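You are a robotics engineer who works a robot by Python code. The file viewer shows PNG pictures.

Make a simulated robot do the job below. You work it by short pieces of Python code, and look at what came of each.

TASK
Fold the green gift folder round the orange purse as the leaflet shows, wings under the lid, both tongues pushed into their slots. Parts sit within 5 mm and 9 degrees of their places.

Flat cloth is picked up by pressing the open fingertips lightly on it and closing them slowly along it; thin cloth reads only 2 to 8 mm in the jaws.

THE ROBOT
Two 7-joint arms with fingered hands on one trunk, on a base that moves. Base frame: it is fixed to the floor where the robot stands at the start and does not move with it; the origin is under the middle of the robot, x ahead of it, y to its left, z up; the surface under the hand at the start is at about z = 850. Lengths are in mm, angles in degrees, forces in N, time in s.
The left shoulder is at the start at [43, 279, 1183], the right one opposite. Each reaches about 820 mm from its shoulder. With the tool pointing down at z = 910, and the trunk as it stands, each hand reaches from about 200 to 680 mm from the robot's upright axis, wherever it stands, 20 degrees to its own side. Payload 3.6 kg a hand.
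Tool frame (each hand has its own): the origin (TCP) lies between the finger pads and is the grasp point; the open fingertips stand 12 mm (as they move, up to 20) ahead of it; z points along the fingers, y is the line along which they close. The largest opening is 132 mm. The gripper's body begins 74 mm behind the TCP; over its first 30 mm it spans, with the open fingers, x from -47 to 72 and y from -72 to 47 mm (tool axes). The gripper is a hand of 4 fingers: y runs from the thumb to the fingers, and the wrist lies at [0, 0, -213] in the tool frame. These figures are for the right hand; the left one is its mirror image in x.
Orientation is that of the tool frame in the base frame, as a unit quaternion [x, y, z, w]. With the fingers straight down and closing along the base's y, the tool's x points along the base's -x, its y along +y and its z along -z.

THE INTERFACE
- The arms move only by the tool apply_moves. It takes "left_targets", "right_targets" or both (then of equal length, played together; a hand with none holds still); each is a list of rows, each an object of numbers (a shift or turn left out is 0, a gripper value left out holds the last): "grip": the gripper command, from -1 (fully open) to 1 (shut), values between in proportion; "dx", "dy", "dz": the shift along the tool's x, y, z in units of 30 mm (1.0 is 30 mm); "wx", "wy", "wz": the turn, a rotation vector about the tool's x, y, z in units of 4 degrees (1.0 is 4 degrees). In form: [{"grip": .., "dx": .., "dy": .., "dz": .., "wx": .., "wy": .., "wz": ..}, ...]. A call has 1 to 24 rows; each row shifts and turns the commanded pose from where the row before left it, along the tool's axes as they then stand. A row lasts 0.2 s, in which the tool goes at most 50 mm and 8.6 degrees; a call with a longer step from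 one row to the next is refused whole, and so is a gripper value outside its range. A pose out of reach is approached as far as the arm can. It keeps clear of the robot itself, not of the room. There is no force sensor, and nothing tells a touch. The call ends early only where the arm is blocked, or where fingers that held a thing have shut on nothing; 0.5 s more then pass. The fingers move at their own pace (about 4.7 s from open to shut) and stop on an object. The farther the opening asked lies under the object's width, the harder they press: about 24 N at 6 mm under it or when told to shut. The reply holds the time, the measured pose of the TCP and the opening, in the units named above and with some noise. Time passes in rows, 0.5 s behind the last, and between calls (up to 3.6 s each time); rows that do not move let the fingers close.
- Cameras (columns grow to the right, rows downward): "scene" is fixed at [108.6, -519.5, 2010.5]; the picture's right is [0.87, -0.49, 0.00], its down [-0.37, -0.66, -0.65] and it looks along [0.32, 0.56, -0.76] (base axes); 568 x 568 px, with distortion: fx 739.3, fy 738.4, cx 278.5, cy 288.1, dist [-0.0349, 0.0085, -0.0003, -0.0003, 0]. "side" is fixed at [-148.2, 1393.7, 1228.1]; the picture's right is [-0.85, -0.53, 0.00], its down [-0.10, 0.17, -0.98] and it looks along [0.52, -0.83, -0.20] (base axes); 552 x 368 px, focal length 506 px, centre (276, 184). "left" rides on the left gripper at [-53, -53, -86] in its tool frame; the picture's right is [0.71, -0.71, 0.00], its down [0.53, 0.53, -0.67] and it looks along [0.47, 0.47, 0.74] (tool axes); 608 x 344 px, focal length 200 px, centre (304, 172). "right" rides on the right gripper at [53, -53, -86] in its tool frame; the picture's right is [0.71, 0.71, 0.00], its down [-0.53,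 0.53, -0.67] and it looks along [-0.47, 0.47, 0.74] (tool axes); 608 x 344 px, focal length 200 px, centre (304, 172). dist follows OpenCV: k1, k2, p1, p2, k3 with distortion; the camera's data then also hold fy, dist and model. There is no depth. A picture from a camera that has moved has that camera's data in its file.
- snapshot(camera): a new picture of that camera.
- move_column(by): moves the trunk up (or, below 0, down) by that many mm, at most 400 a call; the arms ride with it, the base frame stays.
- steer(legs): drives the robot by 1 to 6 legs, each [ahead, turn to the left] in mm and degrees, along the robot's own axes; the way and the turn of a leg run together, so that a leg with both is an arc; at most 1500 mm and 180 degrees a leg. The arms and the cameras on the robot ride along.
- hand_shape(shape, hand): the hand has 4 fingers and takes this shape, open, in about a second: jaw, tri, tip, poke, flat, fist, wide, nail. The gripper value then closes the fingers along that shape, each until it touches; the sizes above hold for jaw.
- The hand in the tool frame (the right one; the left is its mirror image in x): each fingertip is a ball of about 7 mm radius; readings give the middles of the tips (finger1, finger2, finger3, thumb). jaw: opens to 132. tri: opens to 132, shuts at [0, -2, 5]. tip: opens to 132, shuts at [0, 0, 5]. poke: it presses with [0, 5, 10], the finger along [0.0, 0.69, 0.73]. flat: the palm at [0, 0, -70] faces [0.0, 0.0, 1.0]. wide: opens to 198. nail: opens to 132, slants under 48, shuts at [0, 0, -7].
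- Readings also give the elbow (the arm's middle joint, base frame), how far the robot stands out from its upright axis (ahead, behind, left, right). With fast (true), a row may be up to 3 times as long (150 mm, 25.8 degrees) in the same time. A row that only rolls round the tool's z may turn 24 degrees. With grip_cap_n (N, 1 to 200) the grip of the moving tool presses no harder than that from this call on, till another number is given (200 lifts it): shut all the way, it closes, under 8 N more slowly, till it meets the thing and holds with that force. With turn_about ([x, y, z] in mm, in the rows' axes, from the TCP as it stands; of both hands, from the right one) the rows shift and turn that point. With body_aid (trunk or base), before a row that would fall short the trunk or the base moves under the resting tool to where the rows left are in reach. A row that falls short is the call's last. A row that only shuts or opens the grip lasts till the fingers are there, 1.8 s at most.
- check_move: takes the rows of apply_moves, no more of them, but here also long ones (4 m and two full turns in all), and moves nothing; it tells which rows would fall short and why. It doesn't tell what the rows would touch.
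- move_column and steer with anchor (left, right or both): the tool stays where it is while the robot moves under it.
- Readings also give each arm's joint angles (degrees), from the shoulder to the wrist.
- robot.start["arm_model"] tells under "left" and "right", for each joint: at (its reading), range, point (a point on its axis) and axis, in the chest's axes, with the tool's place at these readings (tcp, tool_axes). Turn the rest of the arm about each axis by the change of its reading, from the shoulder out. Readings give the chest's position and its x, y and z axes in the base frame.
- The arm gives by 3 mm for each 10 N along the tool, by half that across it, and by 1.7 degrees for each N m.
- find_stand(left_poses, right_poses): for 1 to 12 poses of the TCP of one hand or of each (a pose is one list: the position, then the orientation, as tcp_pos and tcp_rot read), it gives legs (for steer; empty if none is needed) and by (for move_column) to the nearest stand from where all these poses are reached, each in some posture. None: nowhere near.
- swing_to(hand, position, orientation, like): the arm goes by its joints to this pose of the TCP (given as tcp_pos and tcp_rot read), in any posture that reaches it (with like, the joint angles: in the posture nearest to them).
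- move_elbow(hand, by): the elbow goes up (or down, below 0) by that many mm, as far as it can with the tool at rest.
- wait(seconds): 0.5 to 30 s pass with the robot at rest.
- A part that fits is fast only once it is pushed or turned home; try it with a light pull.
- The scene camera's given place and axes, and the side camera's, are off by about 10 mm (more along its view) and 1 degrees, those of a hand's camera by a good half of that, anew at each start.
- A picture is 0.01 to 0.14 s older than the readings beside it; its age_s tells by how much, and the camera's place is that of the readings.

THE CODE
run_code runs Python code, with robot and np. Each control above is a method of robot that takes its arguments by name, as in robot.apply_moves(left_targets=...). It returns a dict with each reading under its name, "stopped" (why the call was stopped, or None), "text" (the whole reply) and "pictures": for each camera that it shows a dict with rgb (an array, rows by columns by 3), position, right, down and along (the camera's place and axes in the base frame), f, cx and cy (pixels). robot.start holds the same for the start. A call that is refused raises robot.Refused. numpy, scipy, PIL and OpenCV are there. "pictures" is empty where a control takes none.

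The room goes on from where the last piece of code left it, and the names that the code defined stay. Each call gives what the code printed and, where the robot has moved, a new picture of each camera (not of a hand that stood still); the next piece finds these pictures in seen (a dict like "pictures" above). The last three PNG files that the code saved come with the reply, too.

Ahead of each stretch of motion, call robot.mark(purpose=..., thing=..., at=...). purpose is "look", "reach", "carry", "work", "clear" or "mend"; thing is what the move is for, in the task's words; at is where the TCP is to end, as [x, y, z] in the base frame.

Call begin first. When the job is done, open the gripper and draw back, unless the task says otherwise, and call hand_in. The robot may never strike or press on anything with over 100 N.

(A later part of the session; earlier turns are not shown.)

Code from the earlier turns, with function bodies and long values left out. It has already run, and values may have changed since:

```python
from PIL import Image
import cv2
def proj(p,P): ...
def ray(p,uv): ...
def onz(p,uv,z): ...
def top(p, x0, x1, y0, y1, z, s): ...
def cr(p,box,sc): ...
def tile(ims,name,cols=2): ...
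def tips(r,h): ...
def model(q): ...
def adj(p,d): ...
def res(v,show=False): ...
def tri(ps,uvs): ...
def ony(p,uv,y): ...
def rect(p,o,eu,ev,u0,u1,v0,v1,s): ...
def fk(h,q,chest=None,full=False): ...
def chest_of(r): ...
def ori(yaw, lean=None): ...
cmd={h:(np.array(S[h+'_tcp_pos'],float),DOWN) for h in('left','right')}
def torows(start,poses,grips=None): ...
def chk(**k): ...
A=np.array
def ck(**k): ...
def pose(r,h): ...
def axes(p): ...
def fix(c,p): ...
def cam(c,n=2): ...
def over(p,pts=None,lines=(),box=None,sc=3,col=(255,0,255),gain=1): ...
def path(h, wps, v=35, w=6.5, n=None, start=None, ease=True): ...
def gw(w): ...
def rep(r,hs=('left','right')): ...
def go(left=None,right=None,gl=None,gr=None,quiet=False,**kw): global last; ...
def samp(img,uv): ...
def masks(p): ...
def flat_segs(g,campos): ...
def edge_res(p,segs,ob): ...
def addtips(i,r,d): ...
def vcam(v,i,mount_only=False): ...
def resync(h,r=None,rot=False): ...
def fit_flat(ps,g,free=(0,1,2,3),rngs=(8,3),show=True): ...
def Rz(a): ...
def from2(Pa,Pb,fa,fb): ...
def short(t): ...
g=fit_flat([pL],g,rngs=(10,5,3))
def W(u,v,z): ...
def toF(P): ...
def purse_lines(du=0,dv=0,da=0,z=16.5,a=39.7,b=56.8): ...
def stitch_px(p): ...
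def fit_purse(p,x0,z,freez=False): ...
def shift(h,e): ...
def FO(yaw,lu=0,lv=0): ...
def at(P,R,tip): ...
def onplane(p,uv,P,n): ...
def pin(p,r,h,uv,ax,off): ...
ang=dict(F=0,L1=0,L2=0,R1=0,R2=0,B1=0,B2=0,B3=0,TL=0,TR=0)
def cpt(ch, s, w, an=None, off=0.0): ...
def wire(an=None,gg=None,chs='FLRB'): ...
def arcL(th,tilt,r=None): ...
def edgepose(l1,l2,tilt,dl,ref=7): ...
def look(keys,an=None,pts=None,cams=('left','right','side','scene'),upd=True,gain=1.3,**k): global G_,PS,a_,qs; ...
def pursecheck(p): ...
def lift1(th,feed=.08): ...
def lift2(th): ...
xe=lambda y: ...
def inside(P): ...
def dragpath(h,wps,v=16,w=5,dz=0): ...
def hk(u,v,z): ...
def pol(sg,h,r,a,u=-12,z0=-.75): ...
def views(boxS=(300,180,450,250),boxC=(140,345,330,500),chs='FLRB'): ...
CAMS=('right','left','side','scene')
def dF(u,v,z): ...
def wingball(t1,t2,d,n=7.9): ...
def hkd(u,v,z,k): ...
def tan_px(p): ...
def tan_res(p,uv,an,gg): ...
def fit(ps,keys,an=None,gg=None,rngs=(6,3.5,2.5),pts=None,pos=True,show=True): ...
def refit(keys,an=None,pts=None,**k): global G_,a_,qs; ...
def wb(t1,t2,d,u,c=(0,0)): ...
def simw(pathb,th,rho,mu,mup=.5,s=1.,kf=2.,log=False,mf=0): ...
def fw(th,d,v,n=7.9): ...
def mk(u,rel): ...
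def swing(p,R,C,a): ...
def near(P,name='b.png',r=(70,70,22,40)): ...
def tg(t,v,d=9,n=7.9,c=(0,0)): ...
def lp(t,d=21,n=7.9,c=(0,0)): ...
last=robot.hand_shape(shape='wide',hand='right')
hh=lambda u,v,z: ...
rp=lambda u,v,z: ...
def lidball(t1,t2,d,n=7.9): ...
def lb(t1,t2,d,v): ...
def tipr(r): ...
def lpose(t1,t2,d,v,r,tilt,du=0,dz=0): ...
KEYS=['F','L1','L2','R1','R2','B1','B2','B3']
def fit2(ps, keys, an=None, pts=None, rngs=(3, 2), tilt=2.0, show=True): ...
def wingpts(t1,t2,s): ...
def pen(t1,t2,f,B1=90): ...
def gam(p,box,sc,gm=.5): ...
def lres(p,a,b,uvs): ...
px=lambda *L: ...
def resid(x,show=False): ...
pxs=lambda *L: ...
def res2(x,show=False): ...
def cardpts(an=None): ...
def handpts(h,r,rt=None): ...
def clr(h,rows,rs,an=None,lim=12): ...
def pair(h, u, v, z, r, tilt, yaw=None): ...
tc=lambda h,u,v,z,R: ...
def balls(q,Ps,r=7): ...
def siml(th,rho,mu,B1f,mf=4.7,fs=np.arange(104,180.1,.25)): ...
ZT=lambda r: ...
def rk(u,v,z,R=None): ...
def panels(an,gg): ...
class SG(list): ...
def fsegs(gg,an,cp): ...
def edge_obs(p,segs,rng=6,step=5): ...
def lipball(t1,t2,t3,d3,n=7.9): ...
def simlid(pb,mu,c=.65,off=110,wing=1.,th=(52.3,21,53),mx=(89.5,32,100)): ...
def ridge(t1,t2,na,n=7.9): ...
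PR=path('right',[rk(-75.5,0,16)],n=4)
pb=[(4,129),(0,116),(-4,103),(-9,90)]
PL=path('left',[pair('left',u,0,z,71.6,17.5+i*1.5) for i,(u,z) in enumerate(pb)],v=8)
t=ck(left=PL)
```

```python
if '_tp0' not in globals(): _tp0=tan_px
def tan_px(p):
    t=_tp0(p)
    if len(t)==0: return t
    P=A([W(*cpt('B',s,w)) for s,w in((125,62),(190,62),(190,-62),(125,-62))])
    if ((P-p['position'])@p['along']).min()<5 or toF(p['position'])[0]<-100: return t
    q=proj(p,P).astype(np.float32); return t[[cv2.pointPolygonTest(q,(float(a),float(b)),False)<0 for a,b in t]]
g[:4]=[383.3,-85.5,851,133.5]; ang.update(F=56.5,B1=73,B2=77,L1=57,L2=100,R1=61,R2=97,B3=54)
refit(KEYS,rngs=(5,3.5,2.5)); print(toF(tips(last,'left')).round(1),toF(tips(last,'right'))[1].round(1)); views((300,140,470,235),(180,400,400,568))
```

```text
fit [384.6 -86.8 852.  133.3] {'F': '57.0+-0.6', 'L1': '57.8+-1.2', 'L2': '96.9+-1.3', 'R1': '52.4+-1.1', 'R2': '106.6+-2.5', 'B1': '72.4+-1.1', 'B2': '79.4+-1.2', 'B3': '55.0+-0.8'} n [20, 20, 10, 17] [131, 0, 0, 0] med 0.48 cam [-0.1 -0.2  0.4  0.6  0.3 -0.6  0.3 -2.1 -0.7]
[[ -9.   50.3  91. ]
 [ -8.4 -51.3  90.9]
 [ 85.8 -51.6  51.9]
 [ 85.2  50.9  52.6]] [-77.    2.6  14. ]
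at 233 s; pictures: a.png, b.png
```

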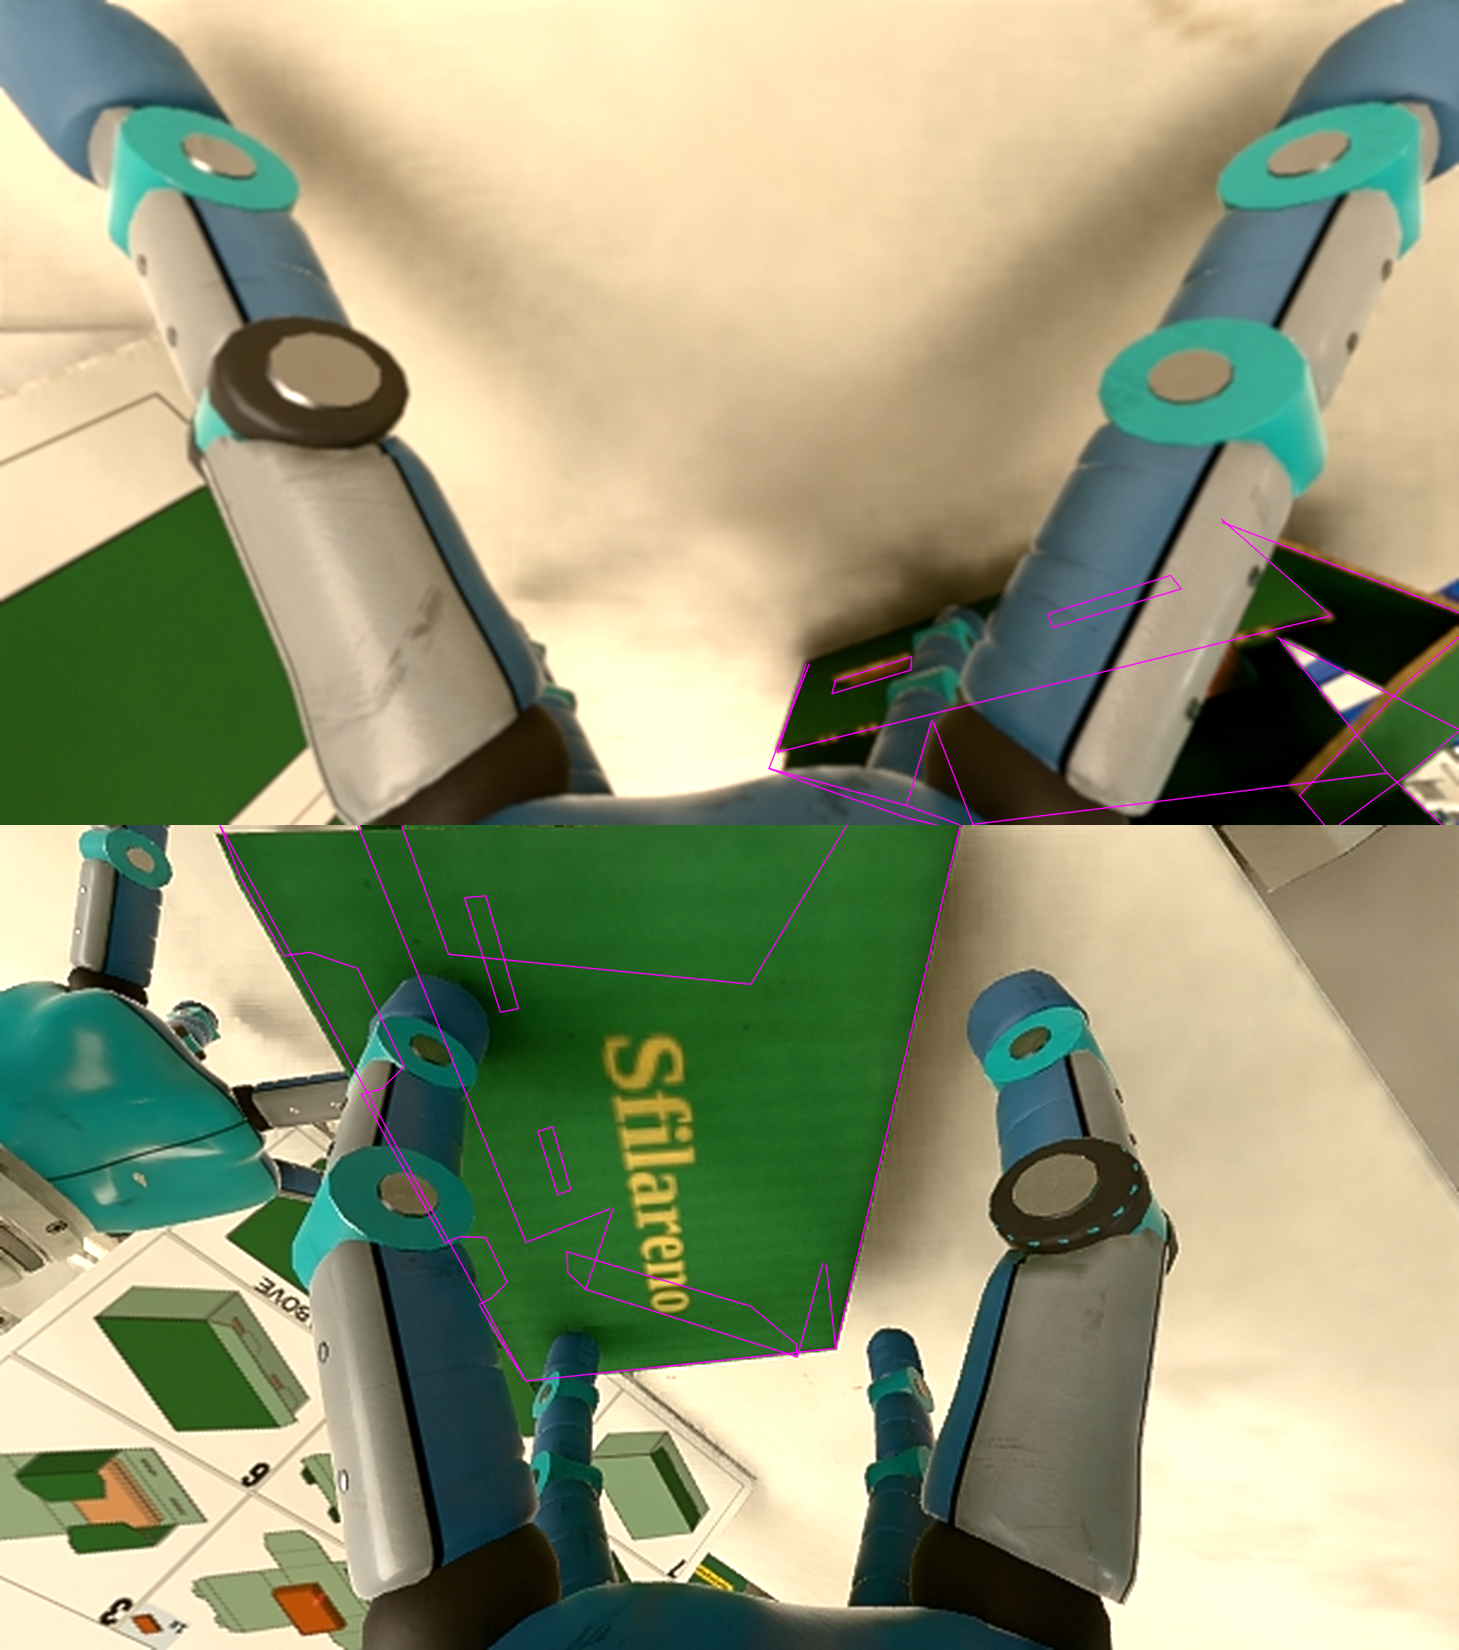

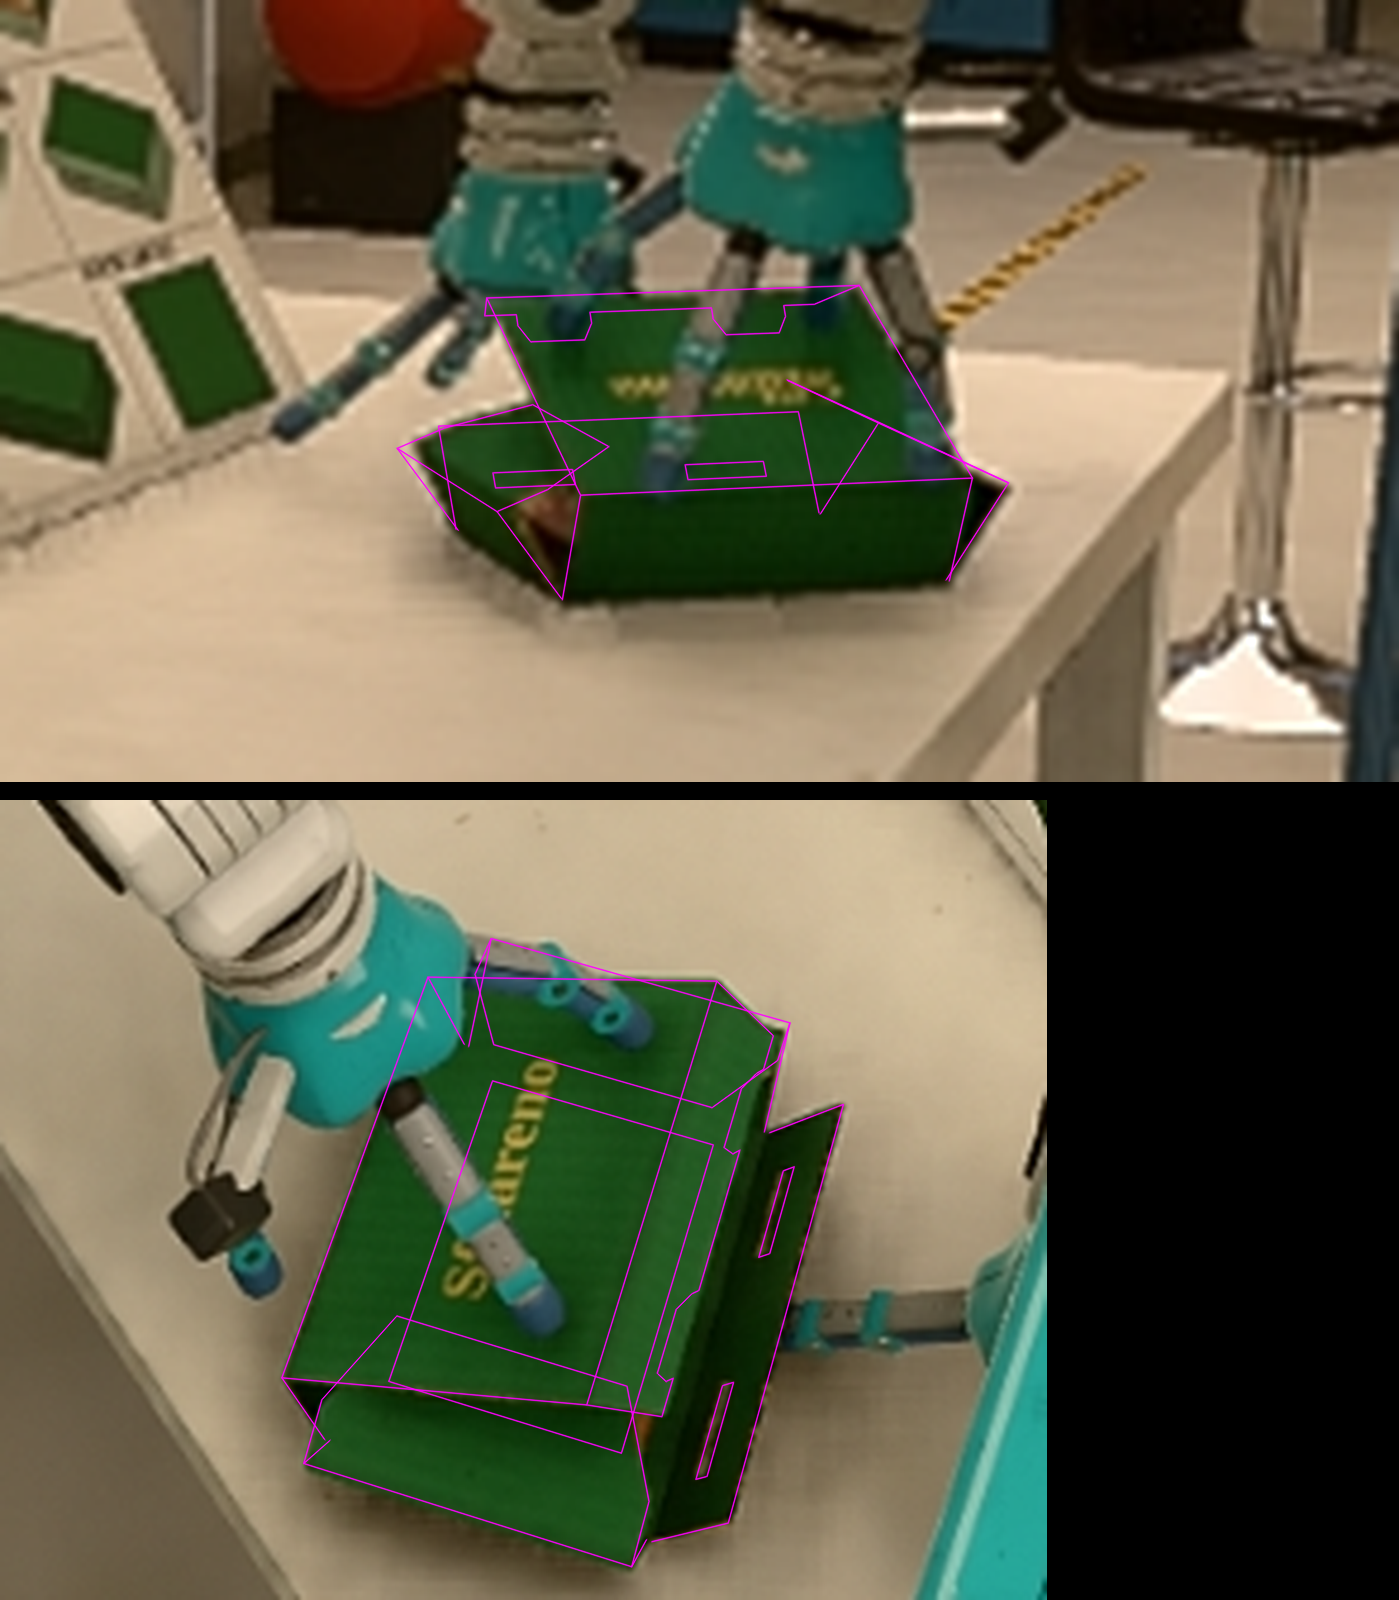

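```python
import math,copy
class S2:
    # q: base shift, F,B1,B2,B3,T (rad). bodies: 0 base,1 front,2 back,3 lid,4 lip,5 tongue
    def __init__(s,q,mu=.5,muf=.3,c=.65,mut=.3,kT=1.,slot=(16.4,22.7),slope=42):
        s.q=np.r_[q[0],np.radians(q[1:])]; s.mu,s.muf,s.c,s.mut,s.slot,s.slope=mu,muf,c,mut,slot,slope
        s.mx=A([100,89.5,80,96,178.]); s.w=A([1,1,1,1,.4*kT]); s.hf=A([-1,1,1,-1,-1.])*25*c*s.w; s.ft={}; s.tf=0; s.wf=0; s.H=None; s.C={}
    def kin(s):
        x,F,a,b,c,d=s.q; an=[0,math.pi-F,a,a+b,a+b+c,a+b+c+d]; e=[A([math.cos(t),math.sin(t)]) for t in an]
        o=[A([x,-.75]),A([x-55.9,-.75]),A([x+55.9,-.75])]; o.append(o[2]+44.1*e[2]); o.append(o[3]+113.9*e[3]); o.append(o[4]+25.1*e[4]); s.o,s.e=o,e
    def J(s,b,P):
        J=np.zeros((2,6))
        if b<0: return J
        J[0,0]=1
        if b==1: r=P-s.o[1]; J[:,1]=r[1],-r[0]
        for k in range(2,b+1): r=P-s.o[k]; J[:,k]=-r[1],r[0]
        return J
    def segs(s):
        o,e=s.o,s.e; sg=lambda b,a,z:(b,o[b]+a*e[b],o[b]+z*e[b],.75); sl=math.radians(s.slope); d=A([-math.cos(sl),math.sin(sl)]); H=s.H
        return dict(Fl=sg(1,0,s.slot[0]-.6),Fu=sg(1,s.slot[1]+.6,42.5),B=sg(2,0,44.1),lid=sg(3,0,113.9),lip=sg(4,0,25.1),T=sg(5,0,10.7),
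          LF=(-1,H[0],H[0],7.1),LR=(-2,H[1],H[1],7.1),R=(-3,H[2],H[2],7.1),Rs=(-3,H[2]+4*d,H[2]+60*d,7.9))
    PAIRS=[('T','Fl'),('T','Fu'),('lip','Fu'),('lip','Fl'),('lid','Fu'),('LF','lid'),('LR','B'),('R','Fw'),('R','lip'),('Rs','lip'),('Rs','Fw')]
    def it(s,dH):
        s.kin(); G=s.segs(); G['Fw']=(1,G['Fl'][1],G['Fu'][2],.75); R=np.zeros(6); K=np.diag([.05,60,200,150,30,6.]); con=[]; Nz=1.2; s.C={}
        for a,b in s.PAIRS:
            for x,y in((a,b),(b,a)):
                ba,p0,p1,ra=G[x]; bb,q0,q1,rb=G[y]; dq=q1-q0; L2=dq@dq
                if L2==0: continue
                for k,P in enumerate((p0,) if (p0 is p1 or (p0==p1).all()) else (p0,p1)):
                    Q=q0+dq*min(1,max(0,(P-q0)@dq/L2)); d=P-Q; D=math.hypot(*d); gap=D-ra-rb; key=(x,y,k)
                    if gap>.02: s.ft.pop(key,None); continue
                    fing=min(ba,bb)<0; kn=3. if fing else 40.; mu=s.muf if fing else s.mu; n=d/D; t=A([-n[1],n[0]]); c=Q+n*rb; J=s.J(ba,c)-s.J(bb,c)
                    fn=max(0,-gap*kn); ft=s.ft.get(key,0.)-kn*t@((dH[-ba-1] if ba<0 else 0)-(dH[-bb-1] if bb<0 else 0)+np.zeros(2)); st=abs(ft)<mu*fn; ft=max(-mu*fn,min(mu*fn,ft))
                    f=fn*n+ft*t; R+=J.T@f; Jn,Jt=n@J,t@J; K+=kn*np.outer(Jn,Jn)+kn*(1 if st else .08)*np.outer(Jt,Jt); con.append((key,ft,kn,Jt)); s.C[key]=fn
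                    if fing: Nz+=-f[1] if bb<0 else f[1]
        th=np.degrees(s.q[1:]); s.mx=np.maximum(s.mx,th); r=.5*s.mx+2; k=s.w*s.c*(s.mx+110)/(s.mx-r); lim=25*s.c*s.w; kh=lim/.004; st=abs(s.hf)<lim; s.hf=np.clip(s.hf,-lim,lim)
        R[1:]-=k*(th-r)+s.hf; K[1:,1:]+=np.diag(k*57.3+kh*np.where(st,1,.05))
        lim=s.mut*max(Nz,0); K[0,0]+=10*(1 if abs(s.tf)<lim else .05); s.tf=max(-lim,min(lim,s.tf)); R[0]-=s.tf
        P=s.o[3]+s.e[3]*((s.q[0]+38.3-s.o[3][0])/s.e[3][0]); J=s.J(3,P)-s.J(0,P); Nw=4.5*s.c/.65; t=s.e[3]; Jw=t@J; K+=5*(1 if abs(s.wf)<.35*Nw else .05)*np.outer(Jw,Jw); s.wf=max(-.35*Nw,min(.35*Nw,s.wf)); R+=J.T@(Nw*A([t[1],-t[0]])-s.wf*t)
        dq=np.linalg.solve(K,R); m=np.max(abs(dq)*[1,43,44,114,27,11]); dq*=min(1,.25/max(m,1e-9)); s.q+=dq; s.hf+=kh*dq[1:]; s.tf+=10*dq[0]; s.wf+=5*Jw@dq
        for key,ft,kn,Jt in con: s.ft[key]=ft-kn*Jt@dq
        return m
    def move(s,L=None,Rb=None,lab=''):
        H=[None]*3 if s.H is None else list(s.H)
        if L is not None: t=math.radians(L[2]); H[0]=A(L[:2],float); H[1]=H[0]+101.5*A([math.cos(t),-math.sin(t)])
        if Rb is not None: H[2]=A(Rb,float)
        H=A(H); H0=H.copy() if s.H is None else s.H.copy(); n=int(np.abs(H-H0).max()/.15)+1; Z=np.zeros((3,2))
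        for i in range(n):
            s.H=H0+(H-H0)*(i+1)/n; m=s.it((H-H0)/n)
            for j in range(8 if i<n-1 else 60):
                if s.it(Z)<.004 and i<n-1: break
        s.kin(); return s
    def txt(s):
        th=np.degrees(s.q[1:]); tp=s.o[5]+11.3*s.e[5]-s.o[1]
        return 'x%.1f F%.0f B1 %.0f o%.1f lip%.0f T%.0f tip(d%.1f in%.1f) dL%.0f '%(s.q[0],th[0],th[1],180-th[1]-th[2],th[3],th[4],tp@s.e[1],tp@A([s.e[1][1],-s.e[1][0]]),(s.H[0]-s.o[3])@s.e[3])+' '.join('%s/%s %.1f'%(k[0],k[1],v) for k,v in s.C.items() if v>.05)
    def img(s,box=(-100,-5,-30,75),sc=4):
        im=np.full((int((box[3]-box[1])*sc),int((box[2]-box[0])*sc),3),255,np.uint8); f=lambda P:(int((P[0]-box[0])*sc),int((box[3]-P[1])*sc))
        for k,(b,p,q,r) in s.segs().items(): cv2.line(im,f(p),f(q),(0,130,0) if b>=0 else(80,120,220),int(2*r*sc),cv2.LINE_AA)
        return Image.fromarray(im)
def LP(o,d,B1=90,x=0,gap=0):
    u,z=lidball(B1,180-o-B1,d); from scipy.optimize import brentq
    fn=lambda t:(u+101.5*np.cos(np.radians(t))-55.9)*np.sin(np.radians(B1))-(z-101.5*np.sin(np.radians(t))+.75)*np.cos(np.radians(B1))-7.85-gap
    return (u+x,z,brentq(fn,1,60))
import time; t0=time.time()
def start(**k):
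    s=S2([0,57,72.4,79.4,55,96],**k); s.move((-8.7,90.3,22.4),(-76.5,15)); return s
s=start(); print(s.txt()); ims=[]
for L,Rb in[((-17,80,25),None),(LP(17,87),(-72,15)),(LP(15,86),(-64,15)),(LP(9,86),(-63.5,13)),(LP(4,86),(-62.5,9)),(LP(1,86),(-61.5,6.5)),(LP(0,86),(-64,6.5)),(None,(-70,6.5)),(None,(-86,12)),(None,(-86,30)),(None,(-76,30)),(None,(-70,27)),(None,(-64,25))]:
    s.move(L,Rb); print(np.round(L,1) if L else '',Rb,s.txt()); ims.append(s.img())
tile(ims[1:],'a.png',4); print(time.time()-t0)
```

```text
x-0.1 F57 B1 72 o28.0 lip55 T96 tip(d58.1 in47.6) dL92 LF/lid 3.2
[-17  80  25] None x-1.4 F57 B1 75 o20.4 lip55 T95 tip(d48.1 in34.8) dL91 LF/lid 3.1 R/Fw 0.7
[-25.   76.3  29. ] (-72, 15) x-2.9 F69 B1 81 o17.1 lip55 T96 tip(d50.9 in16.9) dL91 LF/lid 2.4 LR/B 4.6 R/Fw 3.3 Rs/Fw 0.1
[-25.1  73.2  28.9] (-64, 15) x-1.4 F86 B1 83 o15.1 lip55 T96 tip(d49.6 in-0.6) dL90 LF/lid 2.4 LR/B 5.2 R/Fw 6.5 Rs/Fw 0.5
[-27.8  64.6  25.6] (-63.5, 13) x-0.5 F85 B1 85 o9.4 lip55 T96 tip(d38.0 in-2.7) dL89 LF/lid 2.7 LR/B 3.8 R/Fw 5.6
[-29.3  57.2  23.5] (-62.5, 9) x0.9 F81 B1 88 o4.5 lip55 T96 tip(d28.1 in-2.4) dL89 LF/lid 2.6 LR/B 4.7 R/Fw 5.7 Rs/Fw 0.5
[-29.9  52.7  22.6] (-61.5, 6.5) x1.4 F81 B1 89 o2.5 lip47 T96 tip(d25.5 in-6.6) dL88 Fu/lip 2.9 LF/lid 6.8 LR/B 4.8 R/Fw 6.0 Rs/Fw 0.8
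[-30.1  51.3  22.4] (-64, 6.5) x1.0 F80 B1 89 o2.1 lip41 T95 tip(d26.3 in-9.0) dL88 Fu/lip 5.3 LF/lid 9.3 LR/B 3.4 R/Fw 0.4
 (-70, 6.5) x1.0 F80 B1 89 o2.1 lip41 T96 tip(d26.4 in-8.8) dL88 Fu/lip 5.3 LF/lid 9.3 LR/B 3.4
 (-86, 12) x1.0 F80 B1 89 o2.1 lip41 T95 tip(d26.3 in-9.0) dL88 Fu/lip 5.3 LF/lid 9.3 LR/B 3.4
 (-86, 30) x1.0 F80 B1 89 o2.1 lip41 T96 tip(d26.4 in-8.8) dL88 Fu/lip 5.3 LF/lid 9.3 LR/B 3.4
 (-76, 30) x1.1 F86 B1 89 o1.8 lip58 T95 tip(d21.8 in-3.8) dL88 Fu/lip 5.6 LF/lid 8.2 LR/B 3.9 R/lip 2.7
 (-70, 27) x1.2 F88 B1 89 o1.2 lip71 T96 tip(d20.2 in1.5) dL88 Fu/lip 3.9 LF/lid 5.5 LR/B 4.3 R/lip 4.0
 (-64, 25) x1.2 F90 B1 89 o1.0 lip84 T95 tip(d20.8 in7.3) dL88 Fu/lip 3.2 LF/lid 4.4 LR/B 4.6 R/lip 6.0
3.0269505977630615
at 233 s; pictures: a.png
```

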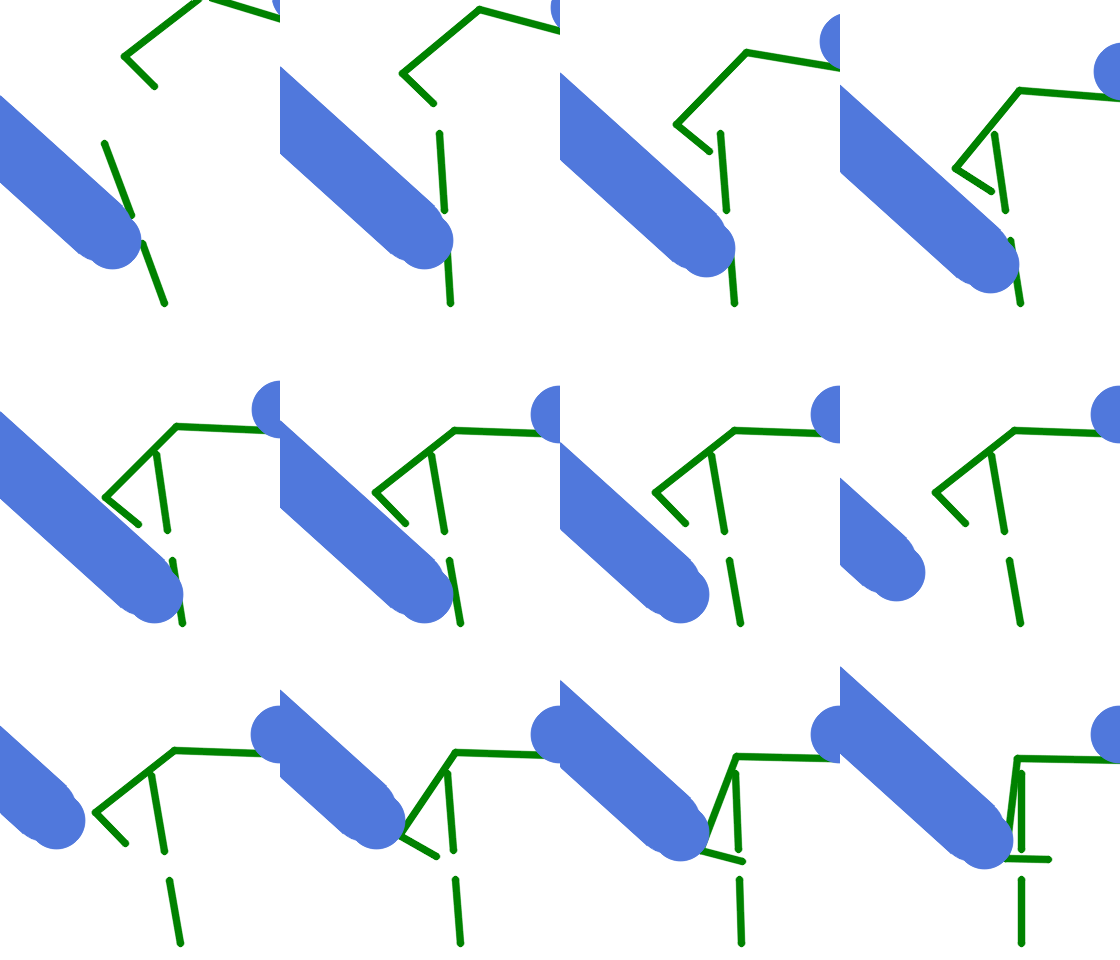

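```python
plan=[((-19,81,24),None),(LP(18,88.5),(-72,15)),(LP(16,88),(-65,15)),(LP(9,87.5),(-64,13)),(LP(4,87.5),(-63,9)),(LP(1.2,87.5),(-62.5,7)),(None,(-70,7)),(None,(-86,12)),(None,(-86,31)),(None,(-76,31)),(None,(-70,28)),(None,(-63.5,26))]
print([np.round(p[0],1).tolist() for p in plan if p[0]])
for k,dR,dL in[({},0,0),(dict(muf=.15),0,0),(dict(muf=.6),0,0),(dict(mu=.2),0,0),(dict(c=1.3),0,0),({},-1.5,0),({},1.5,0),({},0,1.5),({},0,-1.5)]:
    s=start(**k); print('##',k,dR,dL)
    for i,(L,Rb) in enumerate(plan):
        s.move(None if L is None else A(L)+[0,dL,0],None if Rb is None else A(Rb)+[dR,0])
        if i in(2,3,5,7,10,11): print('  ',i,s.txt())
```

```text
[[-19, 81, 24], [-25.8, 78.2, 28.1], [-26.5, 75.2, 27.2], [-29.3, 64.8, 23.6], [-30.8, 57.3, 21.3], [-31.4, 53.1, 20.3]]
## {} 0 0
   2 x-1.4 F83 B1 84 o16.1 lip55 T96 tip(d52.0 in1.2) dL91 LF/lid 2.3 LR/B 4.8 R/Fw 6.0 Rs/Fw 0.4
   3 x-0.3 F83 B1 87 o9.4 lip55 T96 tip(d38.2 in-2.0) dL90 LF/lid 2.6 LR/B 3.7 R/Fw 5.3
   5 x1.1 F79 B1 90 o2.7 lip46 T96 tip(d26.8 in-6.7) dL89 Fu/lip 3.1 LF/lid 7.0 LR/B 3.6 R/Fw 5.2 Rs/Fw 0.3
   7 x0.7 F79 B1 90 o2.6 lip44 T96 tip(d27.0 in-7.1) dL89 Fu/lip 3.5 LF/lid 6.5 LR/B 2.6
   10 x1.0 F87 B1 89 o2.1 lip72 T92 tip(d21.0 in1.7) dL89 Fu/T 0.7 Fu/lip 3.4 LF/lid 4.1 LR/B 3.7 R/lip 5.0
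   11 x1.8 F89 B1 89 o1.6 lip84 T89 tip(d20.7 in6.9) dL90 Fu/T 2.1 Fu/lip 2.3 LF/lid 2.1 LR/B 6.2 R/lip 7.5 Rs/lip 0.1
## {'muf': 0.15} 0 0
   2 x-1.1 F83 B1 85 o16.1 lip55 T96 tip(d52.0 in1.5) dL91 LF/lid 2.1 LR/B 4.8 R/Fw 5.8 Rs/Fw 0.4
   3 x0.0 F82 B1 87 o9.4 lip55 T96 tip(d38.4 in-2.0) dL90 LF/lid 2.5 LR/B 3.5 R/Fw 5.0
   5 x1.4 F78 B1 91 o2.7 lip46 T96 tip(d26.9 in-6.8) dL89 Fu/lip 3.0 LF/lid 6.9 LR/B 3.6 R/Fw 4.9 Rs/Fw 0.3
   7 x1.0 F78 B1 91 o2.6 lip44 T96 tip(d27.2 in-7.3) dL88 Fu/lip 3.4 LF/lid 6.1 LR/B 2.1
   10 x1.3 F86 B1 91 o1.9 lip73 T93 tip(d21.1 in1.9) dL88 Fu/T 0.6 Fu/lip 3.3 LF/lid 3.3 LR/B 3.2 R/lip 5.0
   11 x2.2 F88 B1 90 o1.5 lip86 T91 tip(d21.1 in7.1) dL90 Fu/T 1.4 Fu/lip 2.5 LF/lid 1.4 LR/B 6.3 R/lip 7.3
## {'muf': 0.6} 0 0
   2 x-1.2 F83 B1 85 o16.2 lip55 T96 tip(d52.1 in1.6) dL91 LF/lid 2.6 LR/B 5.0 R/Fw 5.9 Rs/Fw 0.5
   3 x-0.5 F83 B1 86 o9.4 lip54 T96 tip(d38.1 in-1.6) dL90 LF/lid 2.7 LR/B 4.3 R/Fw 5.9 Rs/Fw 0.4
   5 x0.6 F81 B1 88 o2.7 lip46 T96 tip(d26.3 in-6.5) dL90 Fu/lip 3.2 LF/lid 7.1 LR/B 3.7 R/Fw 5.7 Rs/Fw 0.6
   7 x0.2 F81 B1 88 o2.6 lip44 T96 tip(d26.5 in-7.0) dL89 Fu/lip 3.6 LF/lid 6.6 LR/B 2.4
   10 x0.6 F88 B1 88 o2.4 lip71 T88 tip(d20.9 in1.6) dL90 Fu/T 1.1 Fu/lip 3.2 LF/lid 5.5 LR/B 4.1 R/lip 5.1
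   11 x1.4 F90 B1 88 o2.0 lip83 T83 tip(d20.0 in6.3) dL91 Fu/T 3.5 Fu/lip 1.7 LF/lid 3.5 LR/B 6.3 R/lip 8.2 Rs/lip 0.5
## {'mu': 0.2} 0 0
   2 x-1.4 F83 B1 84 o16.1 lip55 T96 tip(d52.0 in1.2) dL91 LF/lid 2.3 LR/B 4.8 R/Fw 6.0 Rs/Fw 0.4
   3 x-0.3 F83 B1 87 o9.4 lip55 T96 tip(d38.2 in-2.0) dL90 LF/lid 2.6 LR/B 3.7 R/Fw 5.3
   5 x1.2 F80 B1 90 o2.5 lip46 T96 tip(d26.2 in-7.0) dL89 Fu/lip 3.1 LF/lid 6.1 LR/B 3.5 R/Fw 4.7
   7 x0.8 F79 B1 90 o2.5 lip45 T96 tip(d26.4 in-7.3) dL88 Fu/lip 3.3 LF/lid 5.8 LR/B 2.4
   10 x1.1 F87 B1 90 o1.8 lip72 T95 tip(d21.1 in1.9) dL89 Fu/T 0.4 Fu/lip 3.1 LF/lid 2.8 LR/B 3.5 R/lip 4.6
   11 x1.8 F89 B1 90 o1.5 lip86 T91 tip(d21.1 in7.3) dL90 Fu/T 1.5 Fu/lip 2.7 LF/lid 1.5 LR/B 5.8 R/lip 6.9
## {'c': 1.3} 0 0
   2 x-1.1 F80 B1 83 o16.4 lip55 T96 tip(d52.2 in5.3) dL92 LF/lid 4.6 LR/B 7.8 R/Fw 8.0 Rs/Fw 3.0
   3 x-0.1 F79 B1 85 o10.8 lip52 T100 tip(d41.9 in2.3) dL92 Fu/T 3.1 LF/lid 9.8 LR/B 6.8 R/Fw 8.2 Rs/Fw 3.4
   5 x3.7 F59 B1 90 o4.3 lip36 T107 tip(d34.8 in4.0) dL92 Fu/T 6.5 LF/lid 15.0 LR/B 11.2 R/Fw 8.9 Rs/Fw 7.7
   7 x1.0 F56 B1 89 o2.4 lip44 T98 tip(d27.1 in4.5) dL89 T/Fu 0.2 lip/Fu 0.2 LF/lid 5.5 LR/B 3.8
   10 x1.7 F70 B1 87 o5.8 lip68 T97 tip(d27.6 in9.9) dL92 T/Fu 5.5 lip/Fu 5.5 LF/lid 21.8 LR/B 8.2 R/Fw 9.2 R/lip 3.6 Rs/lip 1.8 lip/Rs 1.8 Rs/Fw 6.1
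   11 x2.4 F79 B1 87 o3.3 lip85 T97 tip(d23.7 in12.5) dL92 T/Fu 3.7 lip/Fu 3.7 LF/lid 10.2 LR/B 9.9 R/Fw 9.0 R/lip 3.7 Rs/Fw 4.1
## {} -1.5 0
   2 x-2.2 F81 B1 83 o16.2 lip55 T96 tip(d51.8 in4.0) dL91 LF/lid 2.3 LR/B 4.5 R/Fw 5.6 Rs/Fw 0.4
   3 x-0.2 F76 B1 86 o9.8 lip55 T106 tip(d40.3 in4.5) dL90 Fu/T 2.1 LF/lid 5.0 LR/B 4.7 R/Fw 6.1 Rs/Fw 1.8
   5 x4.3 F54 B1 93 o3.2 lip38 T103 tip(d32.5 in3.5) dL90 Fu/T 5.6 LF/lid 9.2 LR/B 10.3 R/Fw 7.0 Rs/Fw 6.9
   7 x1.6 F52 B1 92 o1.9 lip43 T98 tip(d27.8 in3.6) dL87 T/Fu 0.2 lip/Fu 0.2 LF/lid 3.1 LR/B 2.4
   10 x1.6 F69 B1 89 o3.3 lip76 T96 tip(d22.1 in11.0) dL90 T/Fu 3.9 lip/Fu 3.9 LF/lid 10.1 LR/B 5.8 R/Fw 5.7 Rs/Fw 2.6
   11 x1.7 F79 B1 89 o2.6 lip88 T96 tip(d22.6 in12.6) dL90 T/Fu 3.1 lip/Fu 3.1 LF/lid 6.7 LR/B 6.2 R/Fw 6.6 Rs/Fw 1.8
## {} 1.5 0
   2 x-0.6 F85 B1 86 o16.1 lip55 T96 tip(d52.1 in-1.6) dL91 LF/lid 2.2 LR/B 5.1 R/Fw 6.3 Rs/Fw 0.5
   3 x0.5 F85 B1 88 o9.4 lip55 T96 tip(d38.3 in-4.4) dL90 LF/lid 2.5 LR/B 4.2 R/Fw 5.8
   5 x2.2 F81 B1 91 o2.4 lip53 T96 tip(d24.6 in-5.6) dL89 Fu/lip 1.9 LF/lid 5.6 LR/B 5.3 R/Fw 5.7 lip/Rs 0.8 Rs/Fw 0.6
   7 x1.6 F80 B1 92 o2.2 lip49 T96 tip(d25.1 in-7.0) dL88 Fu/lip 2.4 LF/lid 4.6 LR/B 3.3
   10 x1.9 F86 B1 91 o2.0 lip76 T91 tip(d20.8 in2.7) dL89 Fu/T 0.9 Fu/lip 3.0 LF/lid 3.5 LR/B 4.6 R/lip 5.8
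   11 x2.7 F88 B1 91 o1.5 lip89 T89 tip(d21.0 in8.3) dL90 Fu/T 2.1 Fu/lip 2.2 LF/lid 1.4 LR/B 7.4 R/lip 7.7 Rs/lip 0.8
## {} 0 1.5
   2 x-1.3 F83 B1 85 o17.0 lip55 T95 tip(d53.8 in1.2) dL91 LF/lid 2.2 LR/B 4.7 R/Fw 5.9 Rs/Fw 0.4
   3 x-0.2 F83 B1 87 o10.3 lip55 T95 tip(d40.1 in-2.1) dL90 LF/lid 2.6 LR/B 3.8 R/Fw 5.3
   5 x1.2 F78 B1 90 o3.3 lip49 T95 tip(d27.1 in-5.3) dL89 Fu/lip 1.8 LF/lid 5.2 LR/B 4.0 R/Fw 5.1 Rs/Fw 0.4
   7 x0.8 F78 B1 90 o3.2 lip47 T95 tip(d27.3 in-5.8) dL89 Fu/lip 2.2 LF/lid 4.5 LR/B 2.8
   10 x1.7 F91 B1 89 o2.8 lip70 T97 tip(d23.4 in-0.8) dL90 T/Fu 3.4 Fu/T 2.2 LF/lid 3.2 LR/B 5.6 R/lip 8.6
   11 x3.1 F104 B1 89 o2.6 lip81 T93 tip(d23.5 in-0.8) dL91 T/Fu 3.3 Fu/T 3.2 LF/lid 2.4 LR/B 10.0 R/lip 9.9 Rs/lip 1.9 lip/Rs 0.1
## {} 0 -1.5
   2 x-1.4 F84 B1 84 o15.2 lip55 T96 tip(d50.0 in1.1) dL91 LF/lid 2.3 LR/B 4.8 R/Fw 6.0 Rs/Fw 0.4
   3 x-0.3 F83 B1 86 o8.5 lip55 T96 tip(d36.1 in-2.2) dL90 LF/lid 2.6 LR/B 3.6 R/Fw 5.2
   5 x1.0 F80 B1 90 o2.2 lip43 T96 tip(d26.3 in-8.3) dL89 Fu/lip 4.6 LF/lid 9.2 LR/B 3.2 R/Fw 5.3 Rs/Fw 0.3
   7 x0.6 F80 B1 90 o2.1 lip41 T96 tip(d26.6 in-8.7) dL88 Fu/lip 5.0 LF/lid 8.8 LR/B 2.2
   10 x0.8 F88 B1 89 o1.4 lip71 T94 tip(d20.2 in1.5) dL89 Fu/lip 3.8 LF/lid 5.4 LR/B 3.2 R/lip 4.3
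   11 x1.1 F90 B1 89 o1.2 lip86 T94 tip(d21.2 in7.9) dL89 Fu/lip 3.1 LF/lid 4.3 LR/B 4.2 R/lip 6.6
at 233 s; pictures: none, as the robot has not moved
```

```python
g[:4]=[384.2,-86.4,851,133.4]; Rr=FO(-90)
EE={'left':A([.7,-1.,.3]),'right':A([-2.3,-1.3,-.7])}; HR=A([0,103.3,-16.5])
def lp2(u,z,t): return pair('left',u,0,z,72.2,t)
PL=path('left',[lp2(-19,81,24),lp2(-25.8,78.2,27.6),lp2(-26.5,75.6,27.2)],n=8)
PR=[cmd['right']]*4+path('right',[rk(-63.5,0,17)],n=7)
t=ck(left=(PL+PL[-1:]*24)[:len(PR)],right=PR); assert t.startswith('every'),t
robot.mark(purpose='work',thing='front wall of the gift folder',at=[float(x) for x in PR[-1][0]])
go(left=PL,right=PR)
look(KEYS,dict(F=85,B1=86,B2=78,L1=66,L2=100,R1=68,R2=99),cams=CAMS,rngs=(6,3.5,2.5)); print(toF(tips(last,'left')).round(1),toF(tips(last,'right'))[1].round(1)); views((320,160,450,230),(200,410,400,568))
```

```text
left t 236.0 tcp [368.8 -68.4 907.5] err [-1.5  3.6 -0.5] rot err [-0.   0.  -0.1] w 128.4 [[-71.7, -0.4, 4.9], [0.3, 70.5, 4.7], [71.9, 0.0, 5.2], [0.4, -72.0, 5.1]] q [90.5, 15.5, -88.2, 82.4, -105.8, 51.7, -97.8]
right t 236.0 tcp [ 498.2 -208.   851.4] err [1.7 0.9 0.6] rot err [ 0.1 -0.3  0.3] w 196.3 [[103.9, 0.3, -18.8], [0.3, 104.5, -18.0], [-103.8, 0.0, -18.6], [-0.5, -102.9, -16.8]] q [72.0, 41.5, -74.5, 61.5, 85.4, -77.7, -91.9]
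fit [378.9 -80.1 851.1 130.5] {'F': '67.4+-1.4', 'L1': '68.7+-1.1', 'L2': '102.4+-1.5', 'R1': '71.9+-1.1', 'R2': '100.1+-8.1', 'B1': '90.2+-1.5', 'B2': '72.7+-1.7', 'B3': '45.7+-2.8'} n [13, 15, 8, 13] [122, 23, 0, 0] med 0.53 cam [-0.3  0.8 -0.1 -0.4 -0.2  0.2 -0.9 -0.9 -0.7]
[[-34.1  48.6  75.1]
 [-28.4 -52.2  74.8]
 [ 60.7 -48.6  28.5]
 [ 56.1  52.8  28.5]] [-70.4  -1.4  18.1]
at 236 s; pictures: scene, right, left, side, a.png, b.png
```

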